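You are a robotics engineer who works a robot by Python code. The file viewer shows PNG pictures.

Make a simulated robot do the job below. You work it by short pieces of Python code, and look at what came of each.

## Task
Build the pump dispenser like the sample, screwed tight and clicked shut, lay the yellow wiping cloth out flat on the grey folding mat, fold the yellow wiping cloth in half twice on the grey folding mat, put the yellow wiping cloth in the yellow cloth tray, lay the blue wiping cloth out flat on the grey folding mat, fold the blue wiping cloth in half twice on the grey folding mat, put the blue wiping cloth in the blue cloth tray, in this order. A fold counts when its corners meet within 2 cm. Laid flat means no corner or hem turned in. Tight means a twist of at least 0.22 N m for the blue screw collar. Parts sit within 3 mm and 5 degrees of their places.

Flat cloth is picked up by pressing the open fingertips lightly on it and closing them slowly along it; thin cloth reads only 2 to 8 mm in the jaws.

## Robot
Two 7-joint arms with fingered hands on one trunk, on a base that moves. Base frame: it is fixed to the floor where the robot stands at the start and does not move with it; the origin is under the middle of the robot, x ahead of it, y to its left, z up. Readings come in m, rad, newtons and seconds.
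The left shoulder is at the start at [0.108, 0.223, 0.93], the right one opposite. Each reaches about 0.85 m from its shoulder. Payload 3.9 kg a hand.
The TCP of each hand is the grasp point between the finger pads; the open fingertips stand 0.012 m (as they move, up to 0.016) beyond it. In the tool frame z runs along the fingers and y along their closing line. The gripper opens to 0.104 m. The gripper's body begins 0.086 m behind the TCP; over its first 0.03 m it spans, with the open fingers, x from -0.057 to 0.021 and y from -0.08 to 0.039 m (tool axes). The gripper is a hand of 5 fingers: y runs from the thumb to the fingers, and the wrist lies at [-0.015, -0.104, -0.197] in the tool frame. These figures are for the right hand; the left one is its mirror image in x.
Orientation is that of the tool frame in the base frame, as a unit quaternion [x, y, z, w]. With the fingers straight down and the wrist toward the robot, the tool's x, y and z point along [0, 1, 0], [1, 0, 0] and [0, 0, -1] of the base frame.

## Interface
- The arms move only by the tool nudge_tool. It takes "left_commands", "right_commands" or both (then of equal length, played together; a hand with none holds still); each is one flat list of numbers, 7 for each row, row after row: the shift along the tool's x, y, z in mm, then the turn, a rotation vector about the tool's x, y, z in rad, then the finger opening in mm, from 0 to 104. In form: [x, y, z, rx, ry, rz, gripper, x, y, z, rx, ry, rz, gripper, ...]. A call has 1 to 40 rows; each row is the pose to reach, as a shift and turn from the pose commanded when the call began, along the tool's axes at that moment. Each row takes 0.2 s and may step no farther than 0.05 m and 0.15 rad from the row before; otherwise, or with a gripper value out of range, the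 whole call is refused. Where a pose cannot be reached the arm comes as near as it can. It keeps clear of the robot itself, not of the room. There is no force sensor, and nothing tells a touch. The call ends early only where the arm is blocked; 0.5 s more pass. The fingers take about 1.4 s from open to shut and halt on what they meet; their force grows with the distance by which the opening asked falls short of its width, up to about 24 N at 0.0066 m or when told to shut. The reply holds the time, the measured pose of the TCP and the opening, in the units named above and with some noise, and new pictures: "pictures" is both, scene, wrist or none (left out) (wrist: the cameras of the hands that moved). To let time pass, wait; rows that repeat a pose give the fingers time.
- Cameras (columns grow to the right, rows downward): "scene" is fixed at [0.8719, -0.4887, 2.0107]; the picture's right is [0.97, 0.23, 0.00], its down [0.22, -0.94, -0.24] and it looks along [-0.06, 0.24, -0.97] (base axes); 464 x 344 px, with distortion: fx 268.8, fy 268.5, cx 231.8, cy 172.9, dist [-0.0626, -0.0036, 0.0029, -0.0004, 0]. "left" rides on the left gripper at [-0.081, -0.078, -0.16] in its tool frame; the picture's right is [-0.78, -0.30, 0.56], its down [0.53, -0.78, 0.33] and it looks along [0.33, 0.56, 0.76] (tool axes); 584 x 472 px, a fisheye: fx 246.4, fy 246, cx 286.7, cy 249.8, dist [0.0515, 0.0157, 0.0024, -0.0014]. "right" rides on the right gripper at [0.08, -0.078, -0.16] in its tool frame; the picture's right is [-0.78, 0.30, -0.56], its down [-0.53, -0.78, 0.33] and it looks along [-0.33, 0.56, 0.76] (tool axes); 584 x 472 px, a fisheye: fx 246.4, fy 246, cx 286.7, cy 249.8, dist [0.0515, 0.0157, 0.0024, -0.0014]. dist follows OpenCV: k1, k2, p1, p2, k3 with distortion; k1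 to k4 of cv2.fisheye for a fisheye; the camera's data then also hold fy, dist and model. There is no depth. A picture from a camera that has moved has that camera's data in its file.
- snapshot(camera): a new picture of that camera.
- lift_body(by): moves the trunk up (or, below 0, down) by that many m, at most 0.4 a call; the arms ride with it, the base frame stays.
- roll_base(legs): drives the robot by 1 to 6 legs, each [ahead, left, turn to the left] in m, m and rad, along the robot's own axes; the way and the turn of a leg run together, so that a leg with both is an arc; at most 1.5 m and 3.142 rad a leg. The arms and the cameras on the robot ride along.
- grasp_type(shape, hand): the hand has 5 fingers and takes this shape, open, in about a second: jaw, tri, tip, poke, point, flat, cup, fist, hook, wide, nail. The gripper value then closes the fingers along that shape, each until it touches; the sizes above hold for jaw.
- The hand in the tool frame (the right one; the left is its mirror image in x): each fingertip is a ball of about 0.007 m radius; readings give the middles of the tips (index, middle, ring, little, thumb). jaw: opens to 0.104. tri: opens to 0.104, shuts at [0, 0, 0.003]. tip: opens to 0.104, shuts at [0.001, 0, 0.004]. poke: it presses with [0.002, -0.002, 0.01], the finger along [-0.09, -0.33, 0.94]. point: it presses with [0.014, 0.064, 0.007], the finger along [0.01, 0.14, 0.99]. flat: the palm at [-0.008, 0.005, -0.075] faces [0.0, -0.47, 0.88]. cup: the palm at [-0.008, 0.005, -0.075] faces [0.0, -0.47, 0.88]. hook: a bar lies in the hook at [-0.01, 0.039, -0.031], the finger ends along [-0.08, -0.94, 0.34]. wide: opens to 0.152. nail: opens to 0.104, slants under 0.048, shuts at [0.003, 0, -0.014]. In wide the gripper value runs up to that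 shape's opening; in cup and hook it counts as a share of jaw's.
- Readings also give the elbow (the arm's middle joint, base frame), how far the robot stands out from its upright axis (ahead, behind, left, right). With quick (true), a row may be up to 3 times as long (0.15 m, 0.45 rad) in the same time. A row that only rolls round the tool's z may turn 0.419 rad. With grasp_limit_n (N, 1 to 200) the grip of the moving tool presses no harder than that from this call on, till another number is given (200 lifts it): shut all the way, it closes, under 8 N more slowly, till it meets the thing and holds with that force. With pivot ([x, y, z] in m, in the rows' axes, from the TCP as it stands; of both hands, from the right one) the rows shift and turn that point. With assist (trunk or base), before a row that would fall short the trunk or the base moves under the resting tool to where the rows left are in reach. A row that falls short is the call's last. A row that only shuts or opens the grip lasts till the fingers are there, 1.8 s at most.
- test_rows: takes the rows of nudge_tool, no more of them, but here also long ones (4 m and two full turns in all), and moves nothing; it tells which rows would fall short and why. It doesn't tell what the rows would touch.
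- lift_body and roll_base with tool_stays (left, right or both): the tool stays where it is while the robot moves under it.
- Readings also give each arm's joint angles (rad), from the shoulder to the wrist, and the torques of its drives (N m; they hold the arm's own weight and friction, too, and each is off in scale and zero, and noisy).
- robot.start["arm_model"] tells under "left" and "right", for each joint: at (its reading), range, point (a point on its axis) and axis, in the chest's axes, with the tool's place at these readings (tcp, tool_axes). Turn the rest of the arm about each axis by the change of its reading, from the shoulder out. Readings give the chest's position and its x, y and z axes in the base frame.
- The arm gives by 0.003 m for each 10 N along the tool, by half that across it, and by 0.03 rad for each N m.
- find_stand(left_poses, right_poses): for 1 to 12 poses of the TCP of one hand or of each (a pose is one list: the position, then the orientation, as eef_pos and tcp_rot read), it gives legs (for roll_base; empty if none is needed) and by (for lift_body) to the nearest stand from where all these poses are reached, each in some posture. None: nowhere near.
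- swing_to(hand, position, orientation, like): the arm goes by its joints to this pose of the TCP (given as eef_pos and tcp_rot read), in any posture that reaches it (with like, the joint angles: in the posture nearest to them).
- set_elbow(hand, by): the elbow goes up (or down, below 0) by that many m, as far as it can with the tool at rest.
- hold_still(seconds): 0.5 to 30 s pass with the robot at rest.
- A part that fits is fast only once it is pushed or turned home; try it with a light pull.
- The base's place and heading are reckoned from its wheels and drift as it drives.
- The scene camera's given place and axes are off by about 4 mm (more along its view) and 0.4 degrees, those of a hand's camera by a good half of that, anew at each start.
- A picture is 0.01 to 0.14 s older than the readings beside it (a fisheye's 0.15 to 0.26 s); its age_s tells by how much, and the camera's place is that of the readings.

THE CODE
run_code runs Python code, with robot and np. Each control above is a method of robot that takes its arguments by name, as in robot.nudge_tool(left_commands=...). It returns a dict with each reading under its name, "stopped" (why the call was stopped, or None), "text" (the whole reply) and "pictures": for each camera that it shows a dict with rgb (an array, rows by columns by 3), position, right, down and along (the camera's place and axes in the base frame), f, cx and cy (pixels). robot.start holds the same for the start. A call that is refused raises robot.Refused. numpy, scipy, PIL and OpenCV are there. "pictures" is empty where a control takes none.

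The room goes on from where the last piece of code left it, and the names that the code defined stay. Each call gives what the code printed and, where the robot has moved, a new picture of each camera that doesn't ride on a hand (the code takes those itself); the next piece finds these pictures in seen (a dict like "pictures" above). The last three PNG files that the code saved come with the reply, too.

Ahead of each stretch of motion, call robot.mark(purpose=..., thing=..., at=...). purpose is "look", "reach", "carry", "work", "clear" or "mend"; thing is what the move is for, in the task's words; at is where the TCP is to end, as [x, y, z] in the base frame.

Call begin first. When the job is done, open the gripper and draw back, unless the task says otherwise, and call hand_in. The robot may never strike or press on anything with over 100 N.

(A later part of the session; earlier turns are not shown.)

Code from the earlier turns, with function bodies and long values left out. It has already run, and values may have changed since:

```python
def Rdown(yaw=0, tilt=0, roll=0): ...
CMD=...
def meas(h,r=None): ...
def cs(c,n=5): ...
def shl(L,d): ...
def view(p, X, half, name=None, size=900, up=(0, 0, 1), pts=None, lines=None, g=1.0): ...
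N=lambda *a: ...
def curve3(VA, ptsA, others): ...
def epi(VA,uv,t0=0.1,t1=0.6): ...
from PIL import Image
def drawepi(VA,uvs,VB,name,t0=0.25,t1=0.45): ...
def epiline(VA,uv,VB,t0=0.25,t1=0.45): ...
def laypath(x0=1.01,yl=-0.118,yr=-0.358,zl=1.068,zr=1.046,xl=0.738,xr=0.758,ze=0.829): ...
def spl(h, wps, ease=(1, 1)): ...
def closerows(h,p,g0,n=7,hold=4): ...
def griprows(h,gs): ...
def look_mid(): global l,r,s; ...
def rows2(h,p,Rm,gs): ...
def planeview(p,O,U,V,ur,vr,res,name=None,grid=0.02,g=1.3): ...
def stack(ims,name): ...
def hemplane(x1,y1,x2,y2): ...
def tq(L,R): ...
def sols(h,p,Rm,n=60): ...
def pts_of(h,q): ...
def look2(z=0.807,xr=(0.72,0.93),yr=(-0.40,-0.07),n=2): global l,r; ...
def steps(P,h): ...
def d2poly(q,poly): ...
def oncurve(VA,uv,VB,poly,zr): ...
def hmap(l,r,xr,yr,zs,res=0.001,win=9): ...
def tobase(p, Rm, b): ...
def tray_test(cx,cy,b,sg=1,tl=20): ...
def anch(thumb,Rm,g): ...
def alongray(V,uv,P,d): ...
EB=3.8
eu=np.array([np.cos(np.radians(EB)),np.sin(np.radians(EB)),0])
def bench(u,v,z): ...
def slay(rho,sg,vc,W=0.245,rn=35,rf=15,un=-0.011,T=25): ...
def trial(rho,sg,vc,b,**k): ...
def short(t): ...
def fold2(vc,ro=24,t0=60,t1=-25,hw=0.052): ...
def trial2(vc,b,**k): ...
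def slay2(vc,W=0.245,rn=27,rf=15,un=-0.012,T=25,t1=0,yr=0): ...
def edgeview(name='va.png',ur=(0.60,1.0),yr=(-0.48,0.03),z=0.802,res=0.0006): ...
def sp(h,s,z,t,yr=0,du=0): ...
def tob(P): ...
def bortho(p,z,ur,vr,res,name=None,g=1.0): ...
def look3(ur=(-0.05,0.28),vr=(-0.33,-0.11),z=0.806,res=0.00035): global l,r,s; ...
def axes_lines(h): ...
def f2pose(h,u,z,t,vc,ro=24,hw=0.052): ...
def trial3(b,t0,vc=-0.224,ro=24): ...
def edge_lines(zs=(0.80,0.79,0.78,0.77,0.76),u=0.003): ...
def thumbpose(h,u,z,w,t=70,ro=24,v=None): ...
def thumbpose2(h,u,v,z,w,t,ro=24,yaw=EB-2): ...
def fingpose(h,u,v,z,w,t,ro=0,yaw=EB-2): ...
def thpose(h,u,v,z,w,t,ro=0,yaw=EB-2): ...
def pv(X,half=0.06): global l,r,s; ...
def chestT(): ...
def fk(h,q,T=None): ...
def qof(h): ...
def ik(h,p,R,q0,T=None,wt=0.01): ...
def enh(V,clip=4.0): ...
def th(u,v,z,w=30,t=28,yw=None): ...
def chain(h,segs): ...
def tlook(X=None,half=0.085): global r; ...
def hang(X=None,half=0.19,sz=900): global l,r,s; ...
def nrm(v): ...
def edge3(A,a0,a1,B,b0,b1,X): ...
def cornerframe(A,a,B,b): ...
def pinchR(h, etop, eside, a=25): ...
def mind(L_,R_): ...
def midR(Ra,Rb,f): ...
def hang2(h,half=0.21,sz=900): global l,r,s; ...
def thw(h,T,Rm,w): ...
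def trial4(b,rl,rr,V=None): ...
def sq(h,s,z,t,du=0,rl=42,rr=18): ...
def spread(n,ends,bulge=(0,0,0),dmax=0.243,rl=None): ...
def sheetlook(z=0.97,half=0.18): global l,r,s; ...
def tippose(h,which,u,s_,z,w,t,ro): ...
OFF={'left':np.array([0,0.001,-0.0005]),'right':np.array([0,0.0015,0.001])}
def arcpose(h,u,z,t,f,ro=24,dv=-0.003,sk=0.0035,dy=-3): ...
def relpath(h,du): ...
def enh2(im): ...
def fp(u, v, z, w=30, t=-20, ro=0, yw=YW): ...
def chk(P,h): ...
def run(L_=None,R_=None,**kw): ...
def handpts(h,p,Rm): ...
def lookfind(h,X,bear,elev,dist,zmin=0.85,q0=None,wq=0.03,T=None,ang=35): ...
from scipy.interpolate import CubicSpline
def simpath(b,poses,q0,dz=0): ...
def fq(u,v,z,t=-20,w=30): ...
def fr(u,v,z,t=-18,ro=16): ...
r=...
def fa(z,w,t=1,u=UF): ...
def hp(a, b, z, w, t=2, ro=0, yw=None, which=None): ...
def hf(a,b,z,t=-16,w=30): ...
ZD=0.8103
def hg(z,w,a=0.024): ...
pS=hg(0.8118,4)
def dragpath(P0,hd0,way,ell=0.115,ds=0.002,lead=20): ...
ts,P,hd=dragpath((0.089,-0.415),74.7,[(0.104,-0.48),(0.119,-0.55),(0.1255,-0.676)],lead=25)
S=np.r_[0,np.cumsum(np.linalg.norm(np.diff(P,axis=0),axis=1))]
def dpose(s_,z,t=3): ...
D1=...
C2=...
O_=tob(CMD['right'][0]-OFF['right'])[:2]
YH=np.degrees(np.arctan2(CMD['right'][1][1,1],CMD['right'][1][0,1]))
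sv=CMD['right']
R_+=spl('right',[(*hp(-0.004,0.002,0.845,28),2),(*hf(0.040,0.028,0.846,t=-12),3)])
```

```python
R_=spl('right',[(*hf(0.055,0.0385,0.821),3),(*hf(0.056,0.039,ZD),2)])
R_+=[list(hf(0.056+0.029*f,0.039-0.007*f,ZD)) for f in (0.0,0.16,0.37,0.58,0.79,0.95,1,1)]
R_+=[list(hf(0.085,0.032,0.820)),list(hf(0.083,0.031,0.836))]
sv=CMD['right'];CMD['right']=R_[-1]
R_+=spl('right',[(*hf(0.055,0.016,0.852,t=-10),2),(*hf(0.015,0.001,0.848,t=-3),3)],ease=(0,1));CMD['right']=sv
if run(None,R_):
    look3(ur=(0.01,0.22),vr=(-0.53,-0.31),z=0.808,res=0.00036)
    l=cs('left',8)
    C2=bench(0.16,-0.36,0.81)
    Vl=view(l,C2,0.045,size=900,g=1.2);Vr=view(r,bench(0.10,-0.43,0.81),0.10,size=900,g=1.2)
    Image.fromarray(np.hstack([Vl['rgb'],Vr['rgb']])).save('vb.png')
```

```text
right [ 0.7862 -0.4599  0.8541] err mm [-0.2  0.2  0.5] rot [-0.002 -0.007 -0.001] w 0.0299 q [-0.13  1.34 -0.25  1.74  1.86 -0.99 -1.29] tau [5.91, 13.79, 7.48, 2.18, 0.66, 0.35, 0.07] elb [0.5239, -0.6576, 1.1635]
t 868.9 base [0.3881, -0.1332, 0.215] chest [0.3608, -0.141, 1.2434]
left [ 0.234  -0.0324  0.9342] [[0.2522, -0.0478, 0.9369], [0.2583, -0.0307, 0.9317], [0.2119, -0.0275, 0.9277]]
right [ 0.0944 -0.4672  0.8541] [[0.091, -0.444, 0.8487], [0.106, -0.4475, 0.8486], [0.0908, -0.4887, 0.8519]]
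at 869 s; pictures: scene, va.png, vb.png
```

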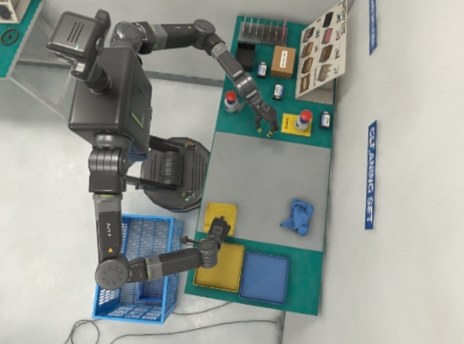

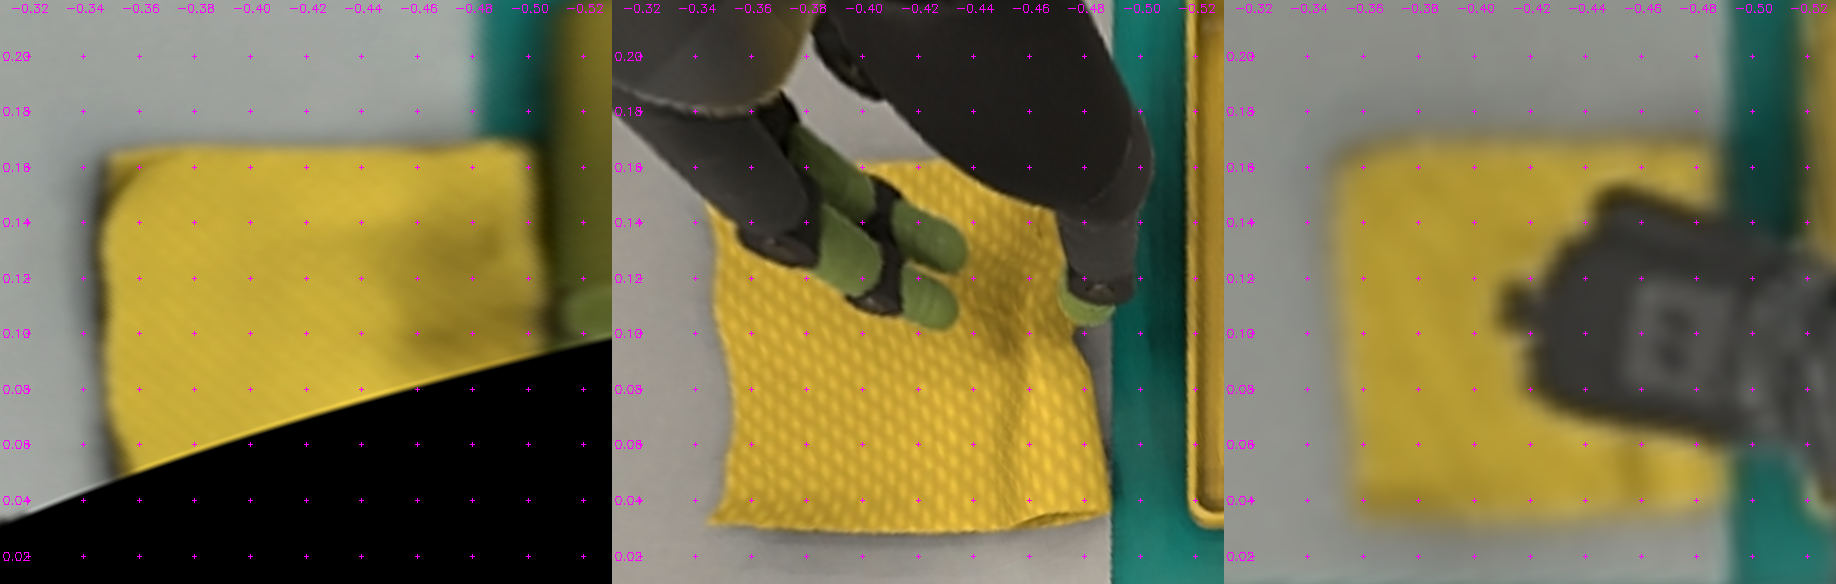

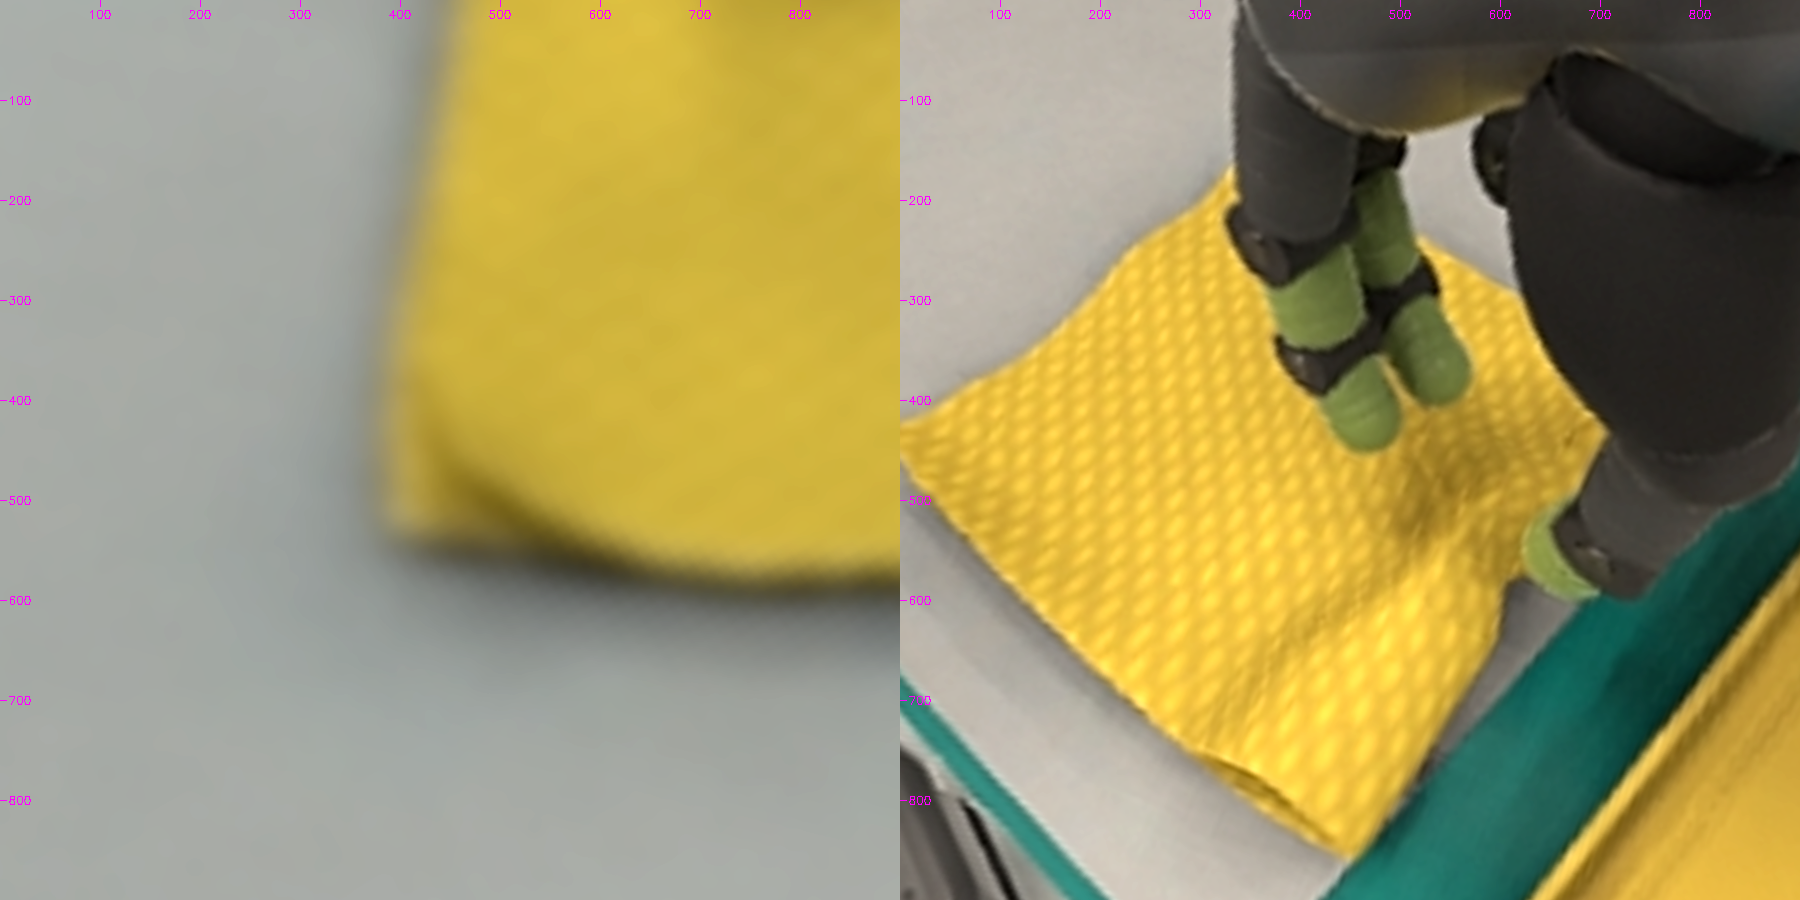

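```python
robot.mark(purpose='reach',thing='yellow wiping cloth',at=bench(0.101,-0.455,0.817).tolist())
O_=np.array([0.0985,-0.4515]);HD=90;YH=EB+84
def hg(z,w,off=None):
    p,Rm,_=hp(0,0.0,z,w if off is None else (off-0.007)*2000,t=0,which='f');return [p,Rm,w]
R_=spl('right',[(*hg(0.828,30),2),(*hg(0.8125,30),3)])
R_+=[hg(0.8125,w) for w in (30,26,21,16,11,7)]+[hg(0.813,0,0.0065),hg(0.813,0,0.003),hg(0.813,0,0.002),hg(0.813,0,0.002),hg(0.813,0,0.002)]
if run(None,R_,grasp_limit_n=10):
    robot.mark(purpose='carry',thing='yellow wiping cloth',at=bench(0.125,-0.672,0.825).tolist())
    P0=tob(CMD['right'][0]-OFF['right'])[:2];print(P0)
    ts,P,hd=dragpath(tuple(P0),90,[(0.111,-0.505),(0.123,-0.565),(0.1255,-0.676)],lead=12)
    S=np.r_[0,np.cumsum(np.linalg.norm(np.diff(P,axis=0),axis=1))]
    def dpose(s_,z,t=3):
        u,v,h_=[np.interp(s_,S,a) for a in (P[:,0],P[:,1],hd)];return [bench(u,v,z)+OFF['right'],Rdown(EB+84+0.5*(h_-90),t),0]
    print([(round(s_,2),np.round(tob(dpose(s_,0)[0])[:2],3).tolist(),round(float(np.interp(s_,S,hd)))) for s_ in np.r_[np.arange(0,S[-1],0.04),S[-1]]])
    D1=[dpose(a,b,t=c) for a,b,c in [(0,0.823,0),(0.001,0.832,1),(0.004,0.843,2),(0.011,0.852,2),(0.022,0.858,2),(0.032,0.861,2),(0.038,0.862,2)]]
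    if run(None,D1):
        look3(ur=(0.01,0.22),vr=(-0.56,-0.34),z=0.808,res=0.00036)
        l=cs('left',10)
        C2=bench(0.165,-0.40,0.81)
        Vl=view(l,C2,0.045,size=900,g=1.2);Vr=view(r,bench(0.105,-0.47,0.82),0.09,size=900,g=1.2)
        Image.fromarray(np.hstack([Vl['rgb'],Vr['rgb']])).save('vb.png')
```

```text
right [ 0.786  -0.4467  0.8189] err mm [-0.6 -1.3  1.4] rot [-0.004 -0.002  0.   ] w 0.0 q [-0.04  1.2  -0.31  1.63  1.82 -1.06 -1.41] tau [5.51, 11.67, 5.92, 2.95, 0.77, 0.15, 0.08] elb [0.5256, -0.6447, 1.1144]
t 872.6 base [0.3881, -0.1333, 0.215] chest [0.3606, -0.141, 1.2434]
[ 0.0958 -0.4532]
[(np.float64(0.0), [0.096, -0.453], 90), (np.float64(0.04), [0.107, -0.491], 95), (np.float64(0.08), [0.117, -0.53], 98), (np.float64(0.12), [0.124, -0.569], 98), (np.float64(0.16), [0.126, -0.609], 97), (np.float64(0.2), [0.126, -0.649], 95), (np.float64(0.23), [0.126, -0.675], 94)]
right [ 0.7991 -0.4819  0.8632] err mm [-0.4 -0.8  0.7] rot [ 0.001 -0.002 -0.005] w 0.0 q [-0.06  1.27 -0.21  1.57  1.97 -1.19 -1.52] tau [7.32, 14.44, 7.22, 2.02, 0.71, -0.01, 0.12] elb [0.5287, -0.6535, 1.1431]
t 874.4 base [0.3881, -0.1332, 0.215] chest [0.3609, -0.1412, 1.2434]
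left [ 0.2341 -0.0326  0.9343] [[0.2523, -0.048, 0.937], [0.2584, -0.0308, 0.9318], [0.2119, -0.0277, 0.9278]]
right [ 0.1059 -0.49    0.8632] [[0.0985, -0.4873, 0.8593], [0.1146, -0.487, 0.8584], [0.1062, -0.5028, 0.8594]]
at 874 s; pictures: scene, va.png, vb.png
```

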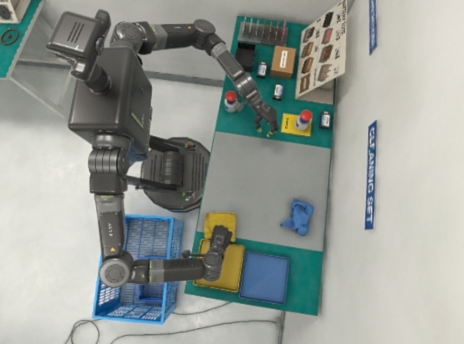

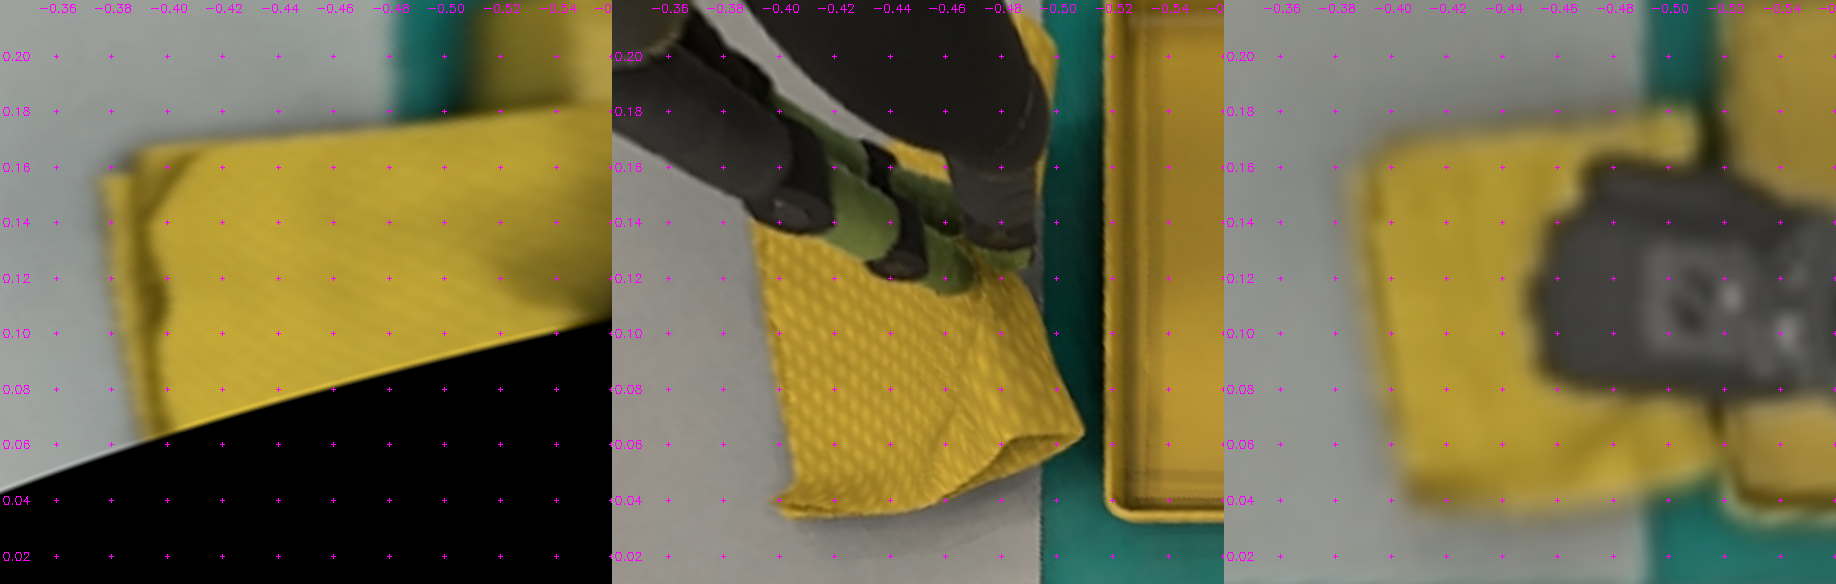

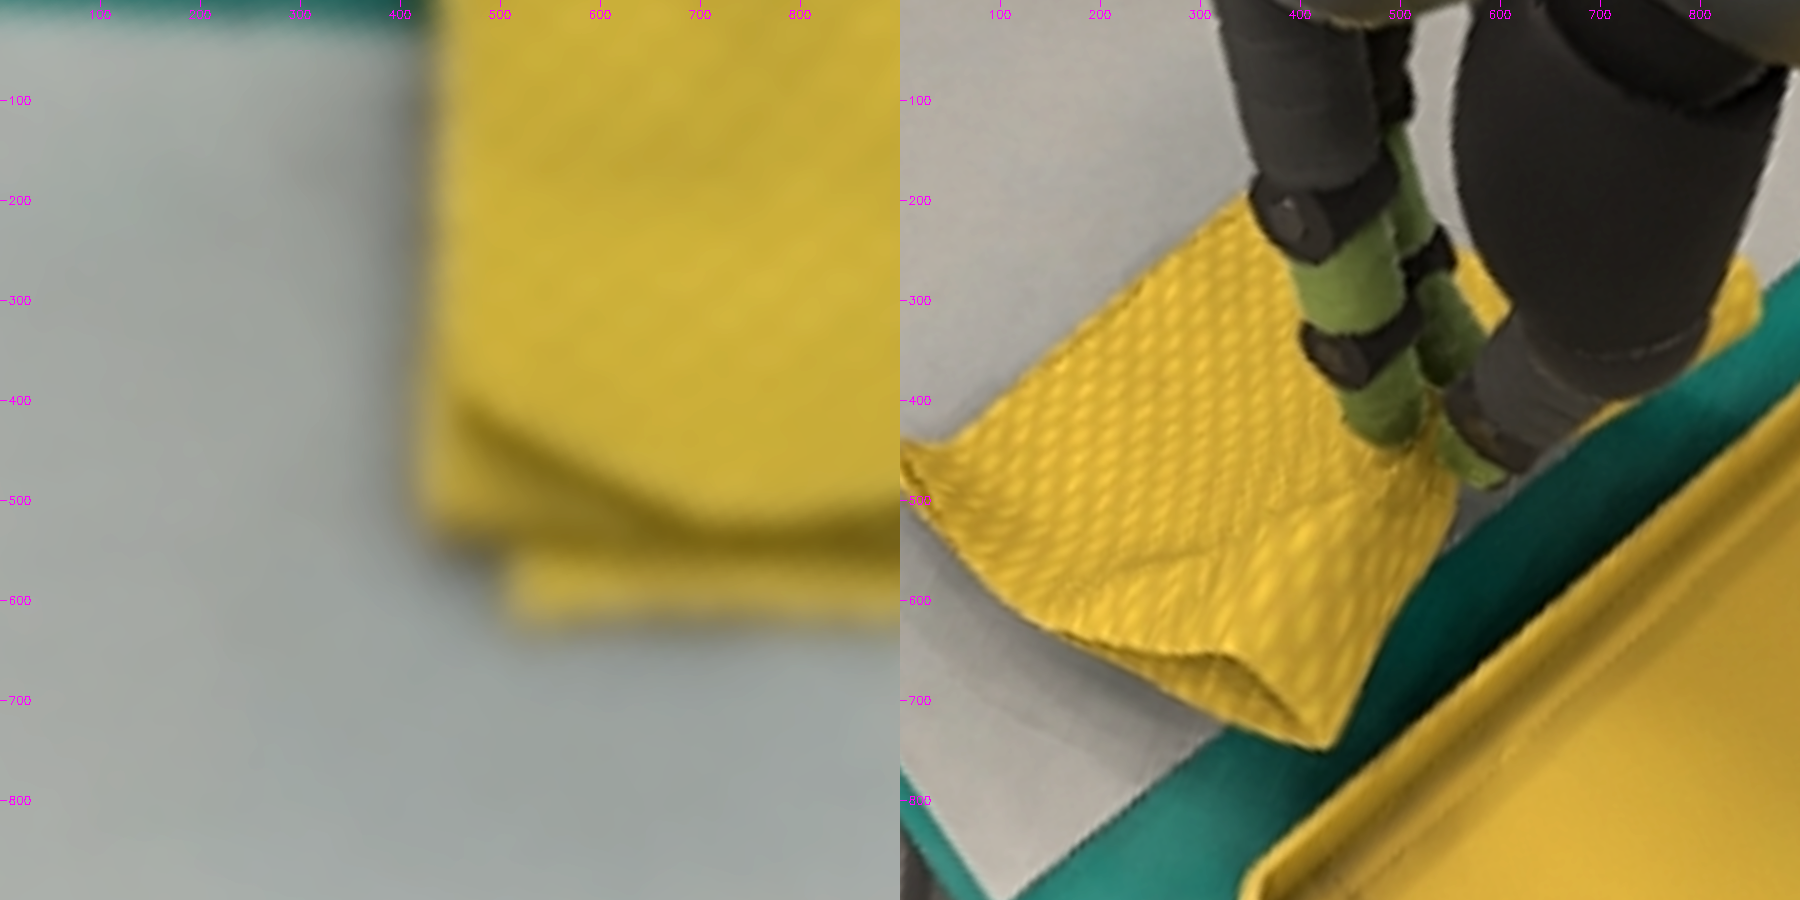

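```python
def dragpath2(P0,hd0,way,ell=0.11,ds=0.002):
    W=np.array([P0]+way,float);T=np.r_[0,np.cumsum(np.linalg.norm(np.diff(W,axis=0),axis=1))]
    f=CubicSpline(T,W,bc_type='natural');ts=np.linspace(0,T[-1],int(T[-1]/ds));P=f(ts);hd=[np.radians(hd0)]
    for a,b in zip(P,P[1:]):
        n=np.array([np.sin(hd[-1]),-np.cos(hd[-1])]);hd.append(hd[-1]+((b-a)@n)/ell)
    return ts,P,np.degrees(hd)
P0=tob(CMD['right'][0]-OFF['right'])[:2]
ts,P,hd=dragpath2(tuple(P0),97.3,[(0.103,-0.53),(0.111,-0.572),(0.143,-0.612)])
S=np.r_[0,np.cumsum(np.linalg.norm(np.diff(P,axis=0),axis=1))]
def dpose(s_,z,t=2):
    u,v,h_=[np.interp(s_,S,a) for a in (P[:,0],P[:,1],hd)];return [bench(u,v,z)+OFF['right'],Rdown(EB+86.5+0.6*(h_-97),t),0]
for s_ in np.r_[np.arange(0,S[-1],0.02),S[-1]]:
    h_=np.radians(np.interp(s_,S,hd));q_=tob(dpose(s_,0)[0])[:2];tl=np.array([np.cos(h_),np.sin(h_)]);op=np.array([tl[1],-tl[0]])
    print(round(s_,3),q_.round(3),round(np.degrees(h_)),'T',(q_+0.097*tl+0.071*op).round(3),'K',(q_+0.097*tl-0.064*op).round(3))
ss=np.r_[0.006,np.arange(0.02,S[-1]-0.005,0.016),S[-1]-0.003,S[-1]]
D2=[dpose(a,np.interp(a,[0,0.06,0.09,S[-1]],[0.863,0.865,0.860,0.846]),t=np.interp(a,[0,S[-1]],[2,-6])) for a in ss]
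print(tq(None,D2))
```

```text
0.0 [ 0.106 -0.489] 97 T [ 0.164 -0.384] K [ 0.03  -0.401]
0.02 [ 0.104 -0.509] 95 T [ 0.166 -0.406] K [ 0.032 -0.418]
0.04 [ 0.103 -0.529] 94 T [ 0.168 -0.428] K [ 0.033 -0.436]
0.06 [ 0.105 -0.549] 94 T [ 0.169 -0.447] K [ 0.034 -0.456]
0.08 [ 0.11  -0.568] 96 T [ 0.171 -0.465] K [ 0.036 -0.478]
0.1 [ 0.119 -0.586] 100 T [ 0.173 -0.478] K [ 0.04  -0.501]
0.12 [ 0.132 -0.601] 105 T [ 0.177 -0.489] K [ 0.046 -0.523]
0.135 [ 0.143 -0.612] 108 T [ 0.18  -0.497] K [ 0.052 -0.54 ]
every row is in reach
at 874 s; pictures: scene
```

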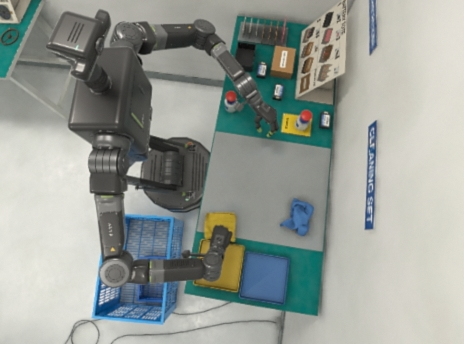

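```python
if run(None,D2):
    l=cs('left',10);r=cs('right',4);s=cs('scene',12)
    ur=(0.0,0.26);vr=(-0.68,-0.44)
    Image.fromarray(np.hstack([bortho(r,0.819,ur,vr,0.0003),bortho(s,0.819,ur,vr,0.0003)])).save('va.png')
    C2=bench(0.17,-0.51,0.82)
    Vl=view(l,C2,0.07,size=900,g=1.2);Vr=view(r,bench(0.13,-0.57,0.82),0.11,size=900,g=1.2)
    Image.fromarray(np.hstack([Vl['rgb'],Vr['rgb']])).save('vb.png')
    print(tob(meas('right')[0]),tob(r['position']))
```

```text
right [ 0.8441 -0.6007  0.8464] err mm [-0.1 -0.  -0.1] rot [-0.001 -0.002  0.   ] w 0.0 q [ 0.36  1.15 -0.37  1.04  1.74 -1.54 -1.88] tau [8.33, 15.14, 6.03, 2.2, 0.56, -0.11, 0.13] elb [0.5777, -0.6259, 1.1181]
t 876.8 base [0.3881, -0.1332, 0.215] chest [0.3614, -0.143, 1.245]
[ 0.1429 -0.6115  0.8464] [ 0.0627 -0.6768  1.0152]
at 877 s; pictures: scene, va.png, vb.png
```

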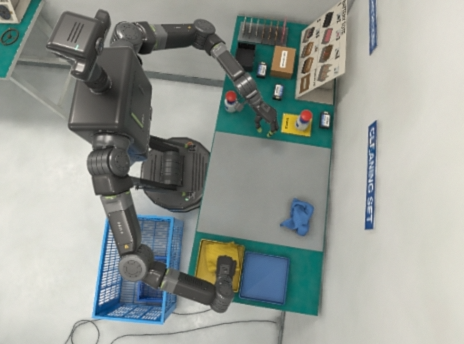

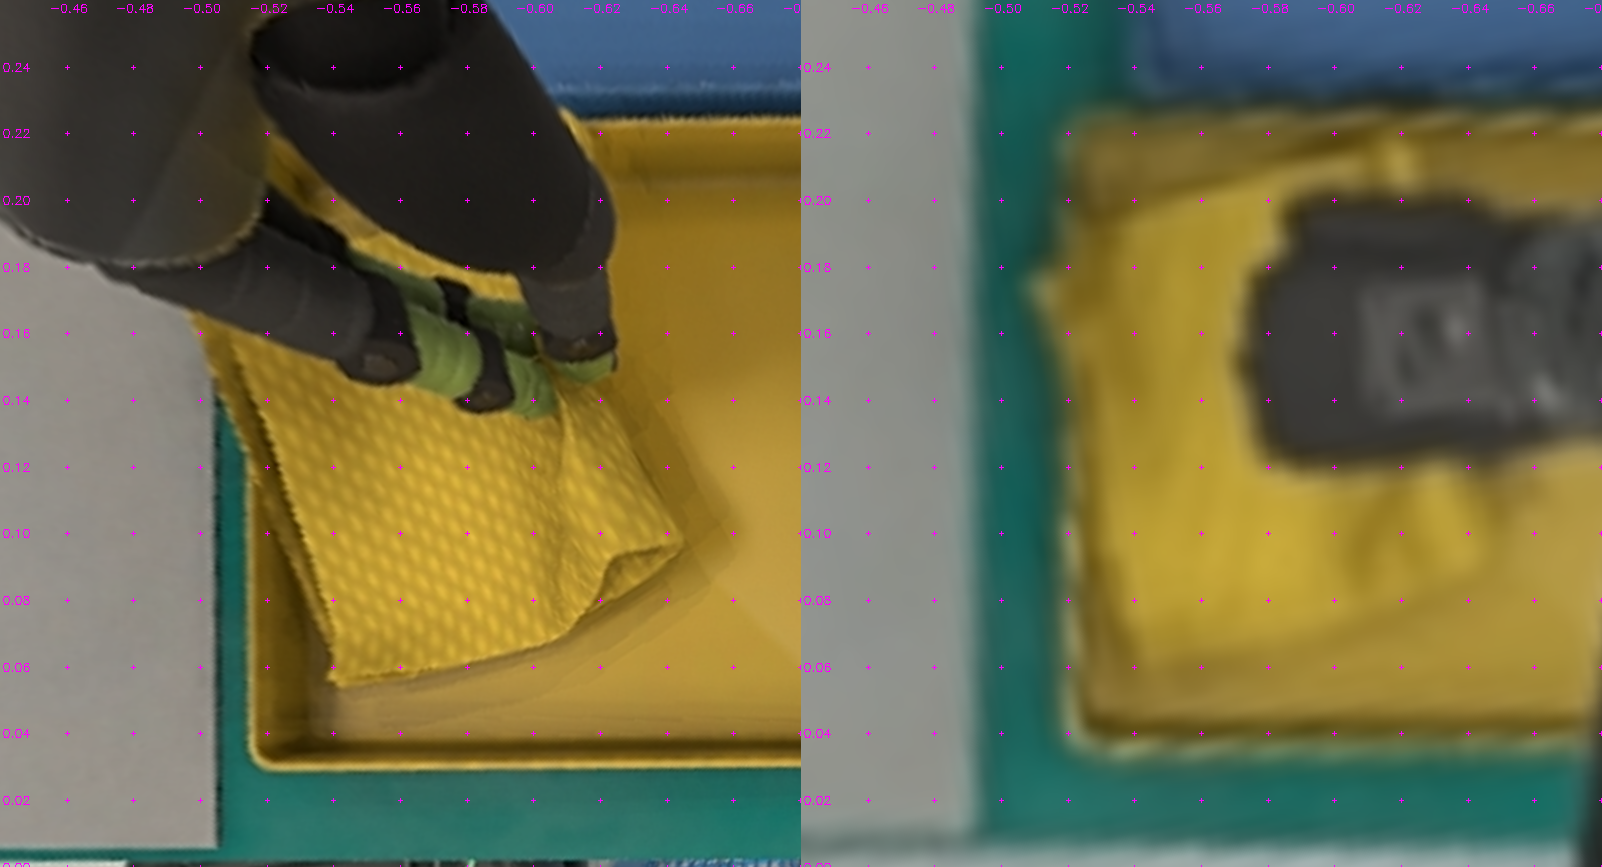

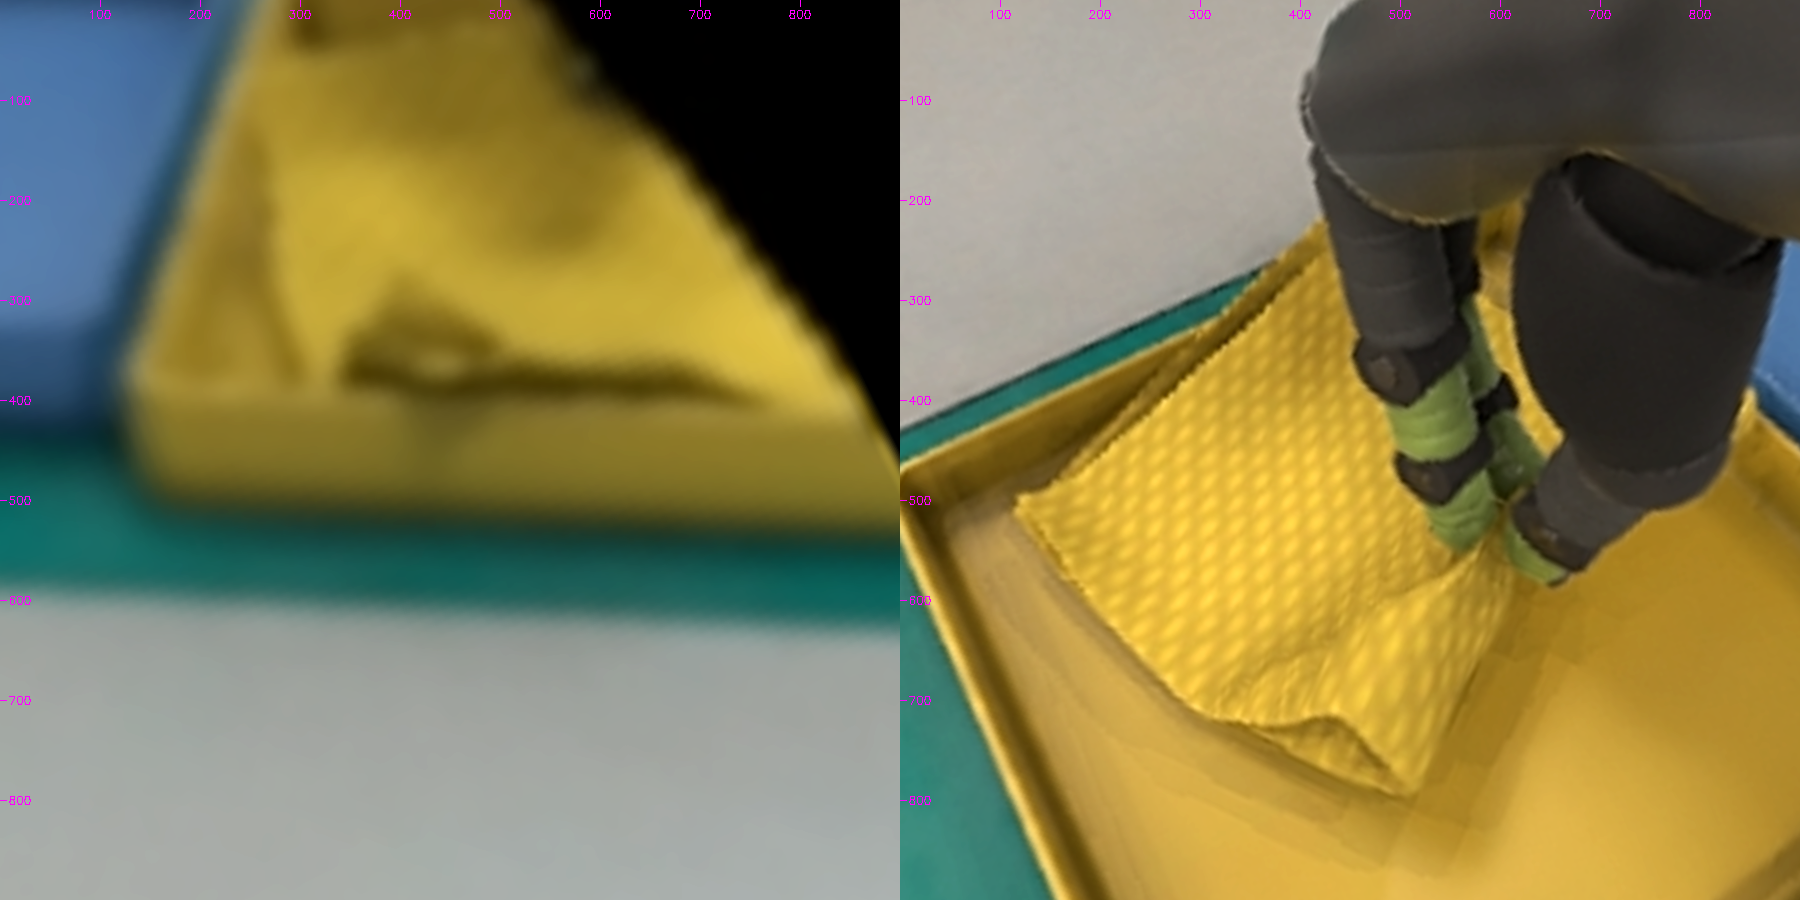

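```python
y0=np.degrees(np.arctan2(CMD['right'][1][1,1],CMD['right'][1][0,1]))-EB;print(y0)
def tp(u,v,z,yw,t=-6,w=0): return bench(u,v,z)+OFF['right'],Rdown(EB+yw,t),w
R_=spl('right',[(*tp(0.1435,-0.609,0.834,y0+6),3),(*tp(0.144,-0.6045,0.8245,y0+12),3)])
if run(None,R_):
    l=cs('left',10);r=cs('right',4);s=cs('scene',12)
    Image.fromarray(np.hstack([bortho(r,0.819,ur,vr,0.0003),bortho(s,0.819,ur,vr,0.0003)])).save('va.png')
    Vl=view(l,C2,0.07,size=900,g=1.2);Vr=view(r,bench(0.13,-0.57,0.82),0.11,size=900,g=1.2)
    Image.fromarray(np.hstack([Vl['rgb'],Vr['rgb']])).save('vb.png')
```

```text
93.31603054332963
right [ 0.8444 -0.5935  0.8252] err mm [-0.3 -0.4  0.2] rot [ 0.003 -0.     0.   ] w 0.0 q [ 0.46  1.07 -0.44  0.95  1.64 -1.62 -2.08] tau [9.24, 12.86, 5.55, 2.0, 0.49, -0.36, 0.03] elb [0.5947, -0.6076, 1.1038]
t 878.6 base [0.3881, -0.1332, 0.215] chest [0.3614, -0.1426, 1.245]
at 879 s; pictures: scene, va.png, vb.png
```

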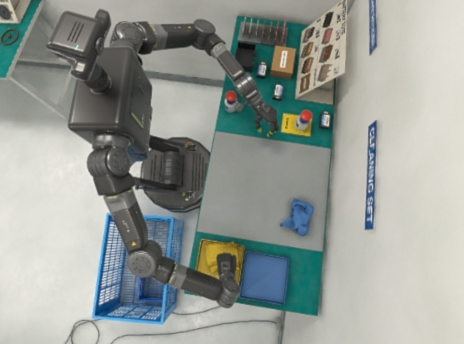

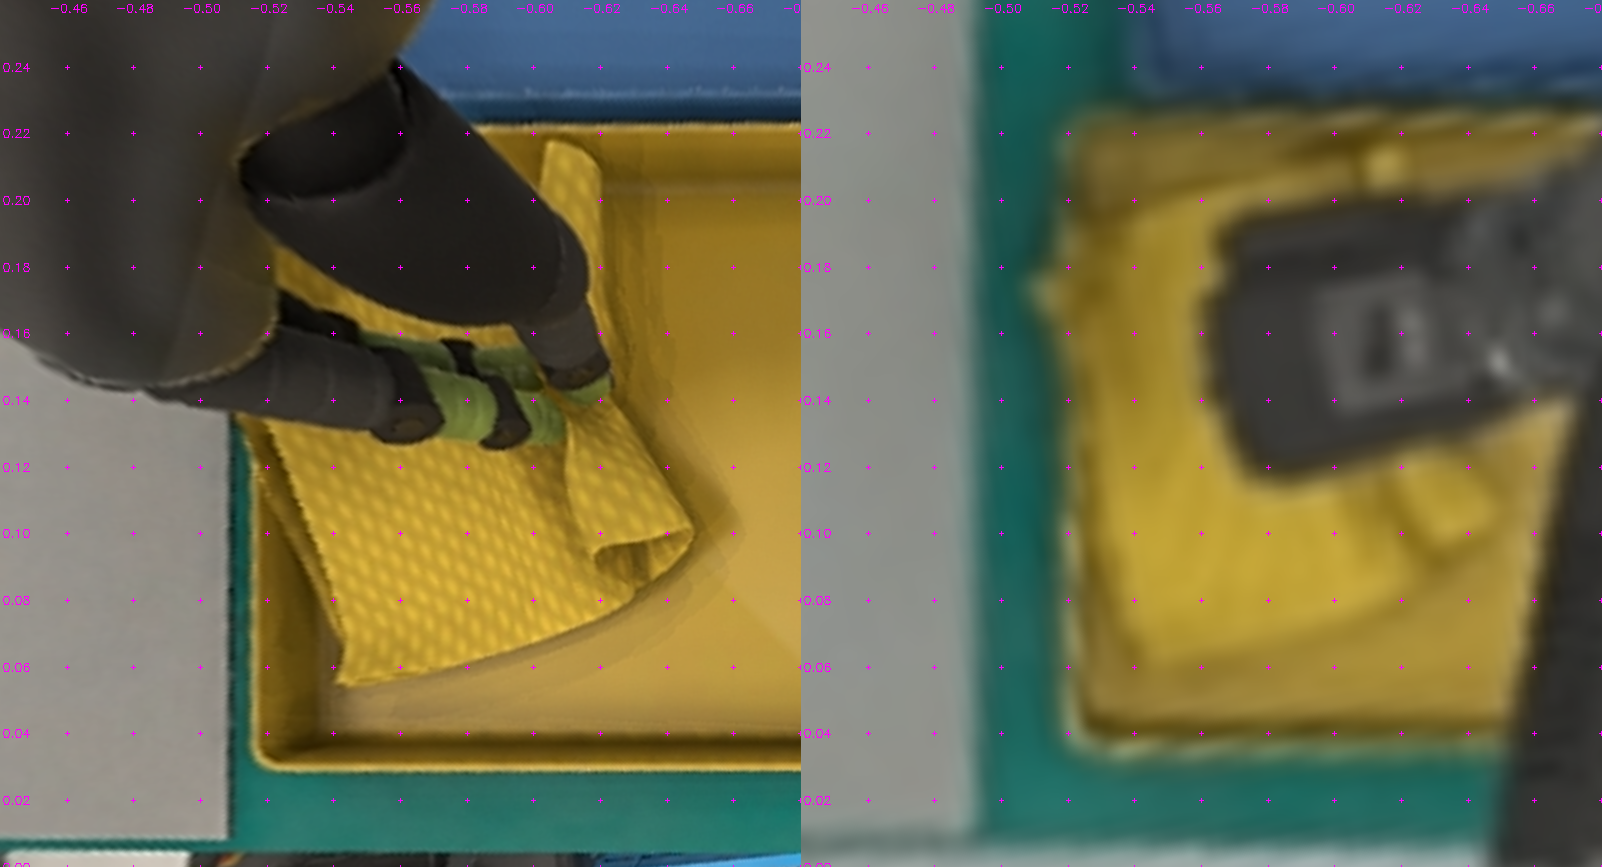

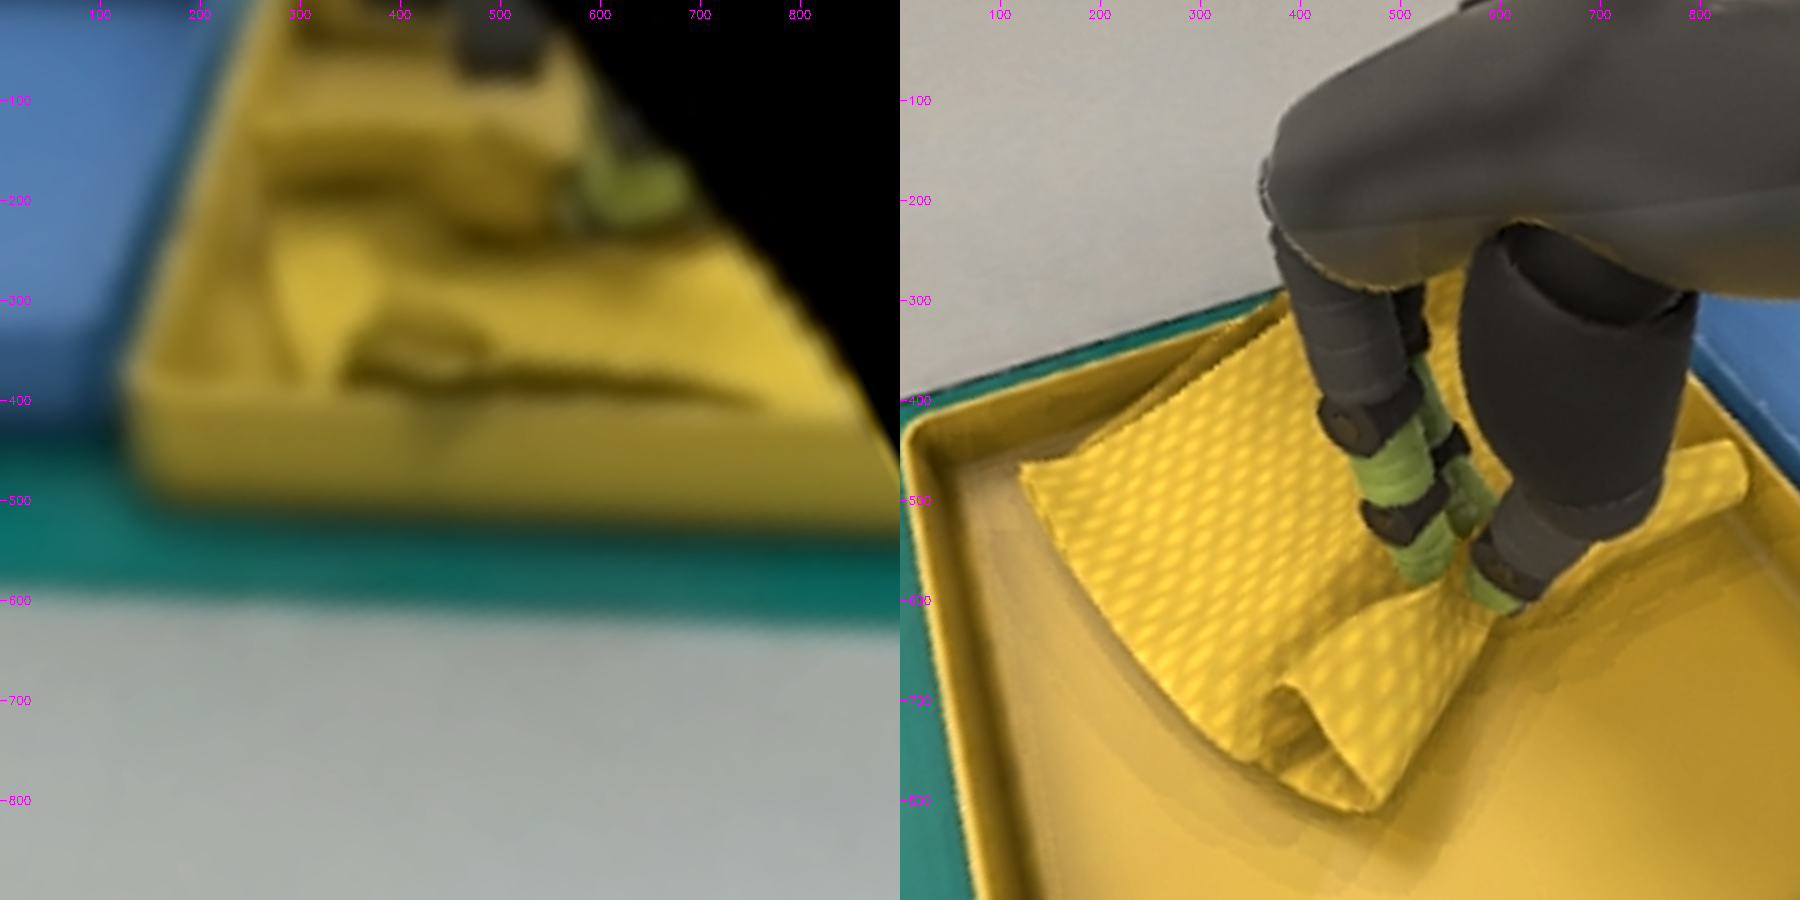

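```python
robot.mark(purpose='clear',thing='yellow wiping cloth',at=bench(0.17,-0.55,0.875).tolist())
R_=spl('right',[(*tp(0.146,-0.617,0.8225,y0+7),3)])
R_+=[list(tp(0.146,-0.617,0.8225,y0+7,w=w)) for w in (12,24,26)]
sv=CMD['right'];CMD['right']=R_[-1]
R_+=spl('right',[(*tp(0.147,-0.616,0.848,y0+3,w=28),2),(*tp(0.19,-0.585,0.875,70,t=-10,w=30),5),(*tp(0.215,-0.555,0.875,50,t=-10,w=30),4)]);CMD['right']=sv
if run(None,R_):
    l=cs('left',10);r=cs('right',6);s=cs('scene',12)
    Image.fromarray(np.hstack([bortho(r,0.819,ur,vr,0.0003),bortho(s,0.819,ur,vr,0.0003)])).save('va.png')
    Vl=view(l,C2,0.05,size=900,g=1.2);Vr=view(r,C2,0.05,size=900,g=1.2,up=eu)
    Image.fromarray(np.hstack([Vl['rgb'],Vr['rgb']])).save('vb.png');print(tob(r['position']))
```

```text
right [ 0.9087 -0.5391  0.8763] err mm [-3.6 -0.1  0.8] rot [ 0.003 -0.002 -0.003] w 0.0309 q [ 0.39  1.14 -0.38  1.31  1.54 -1.18 -0.89] tau [9.35, 13.86, 7.4, 2.74, 0.54, 0.49, 0.01] elb [0.5832, -0.6217, 1.1195]
t 883.7 base [0.3881, -0.1332, 0.215] chest [0.3622, -0.1422, 1.2432]
[ 0.1193 -0.5382  1.0466]
at 884 s; pictures: scene, va.png, vb.png
```

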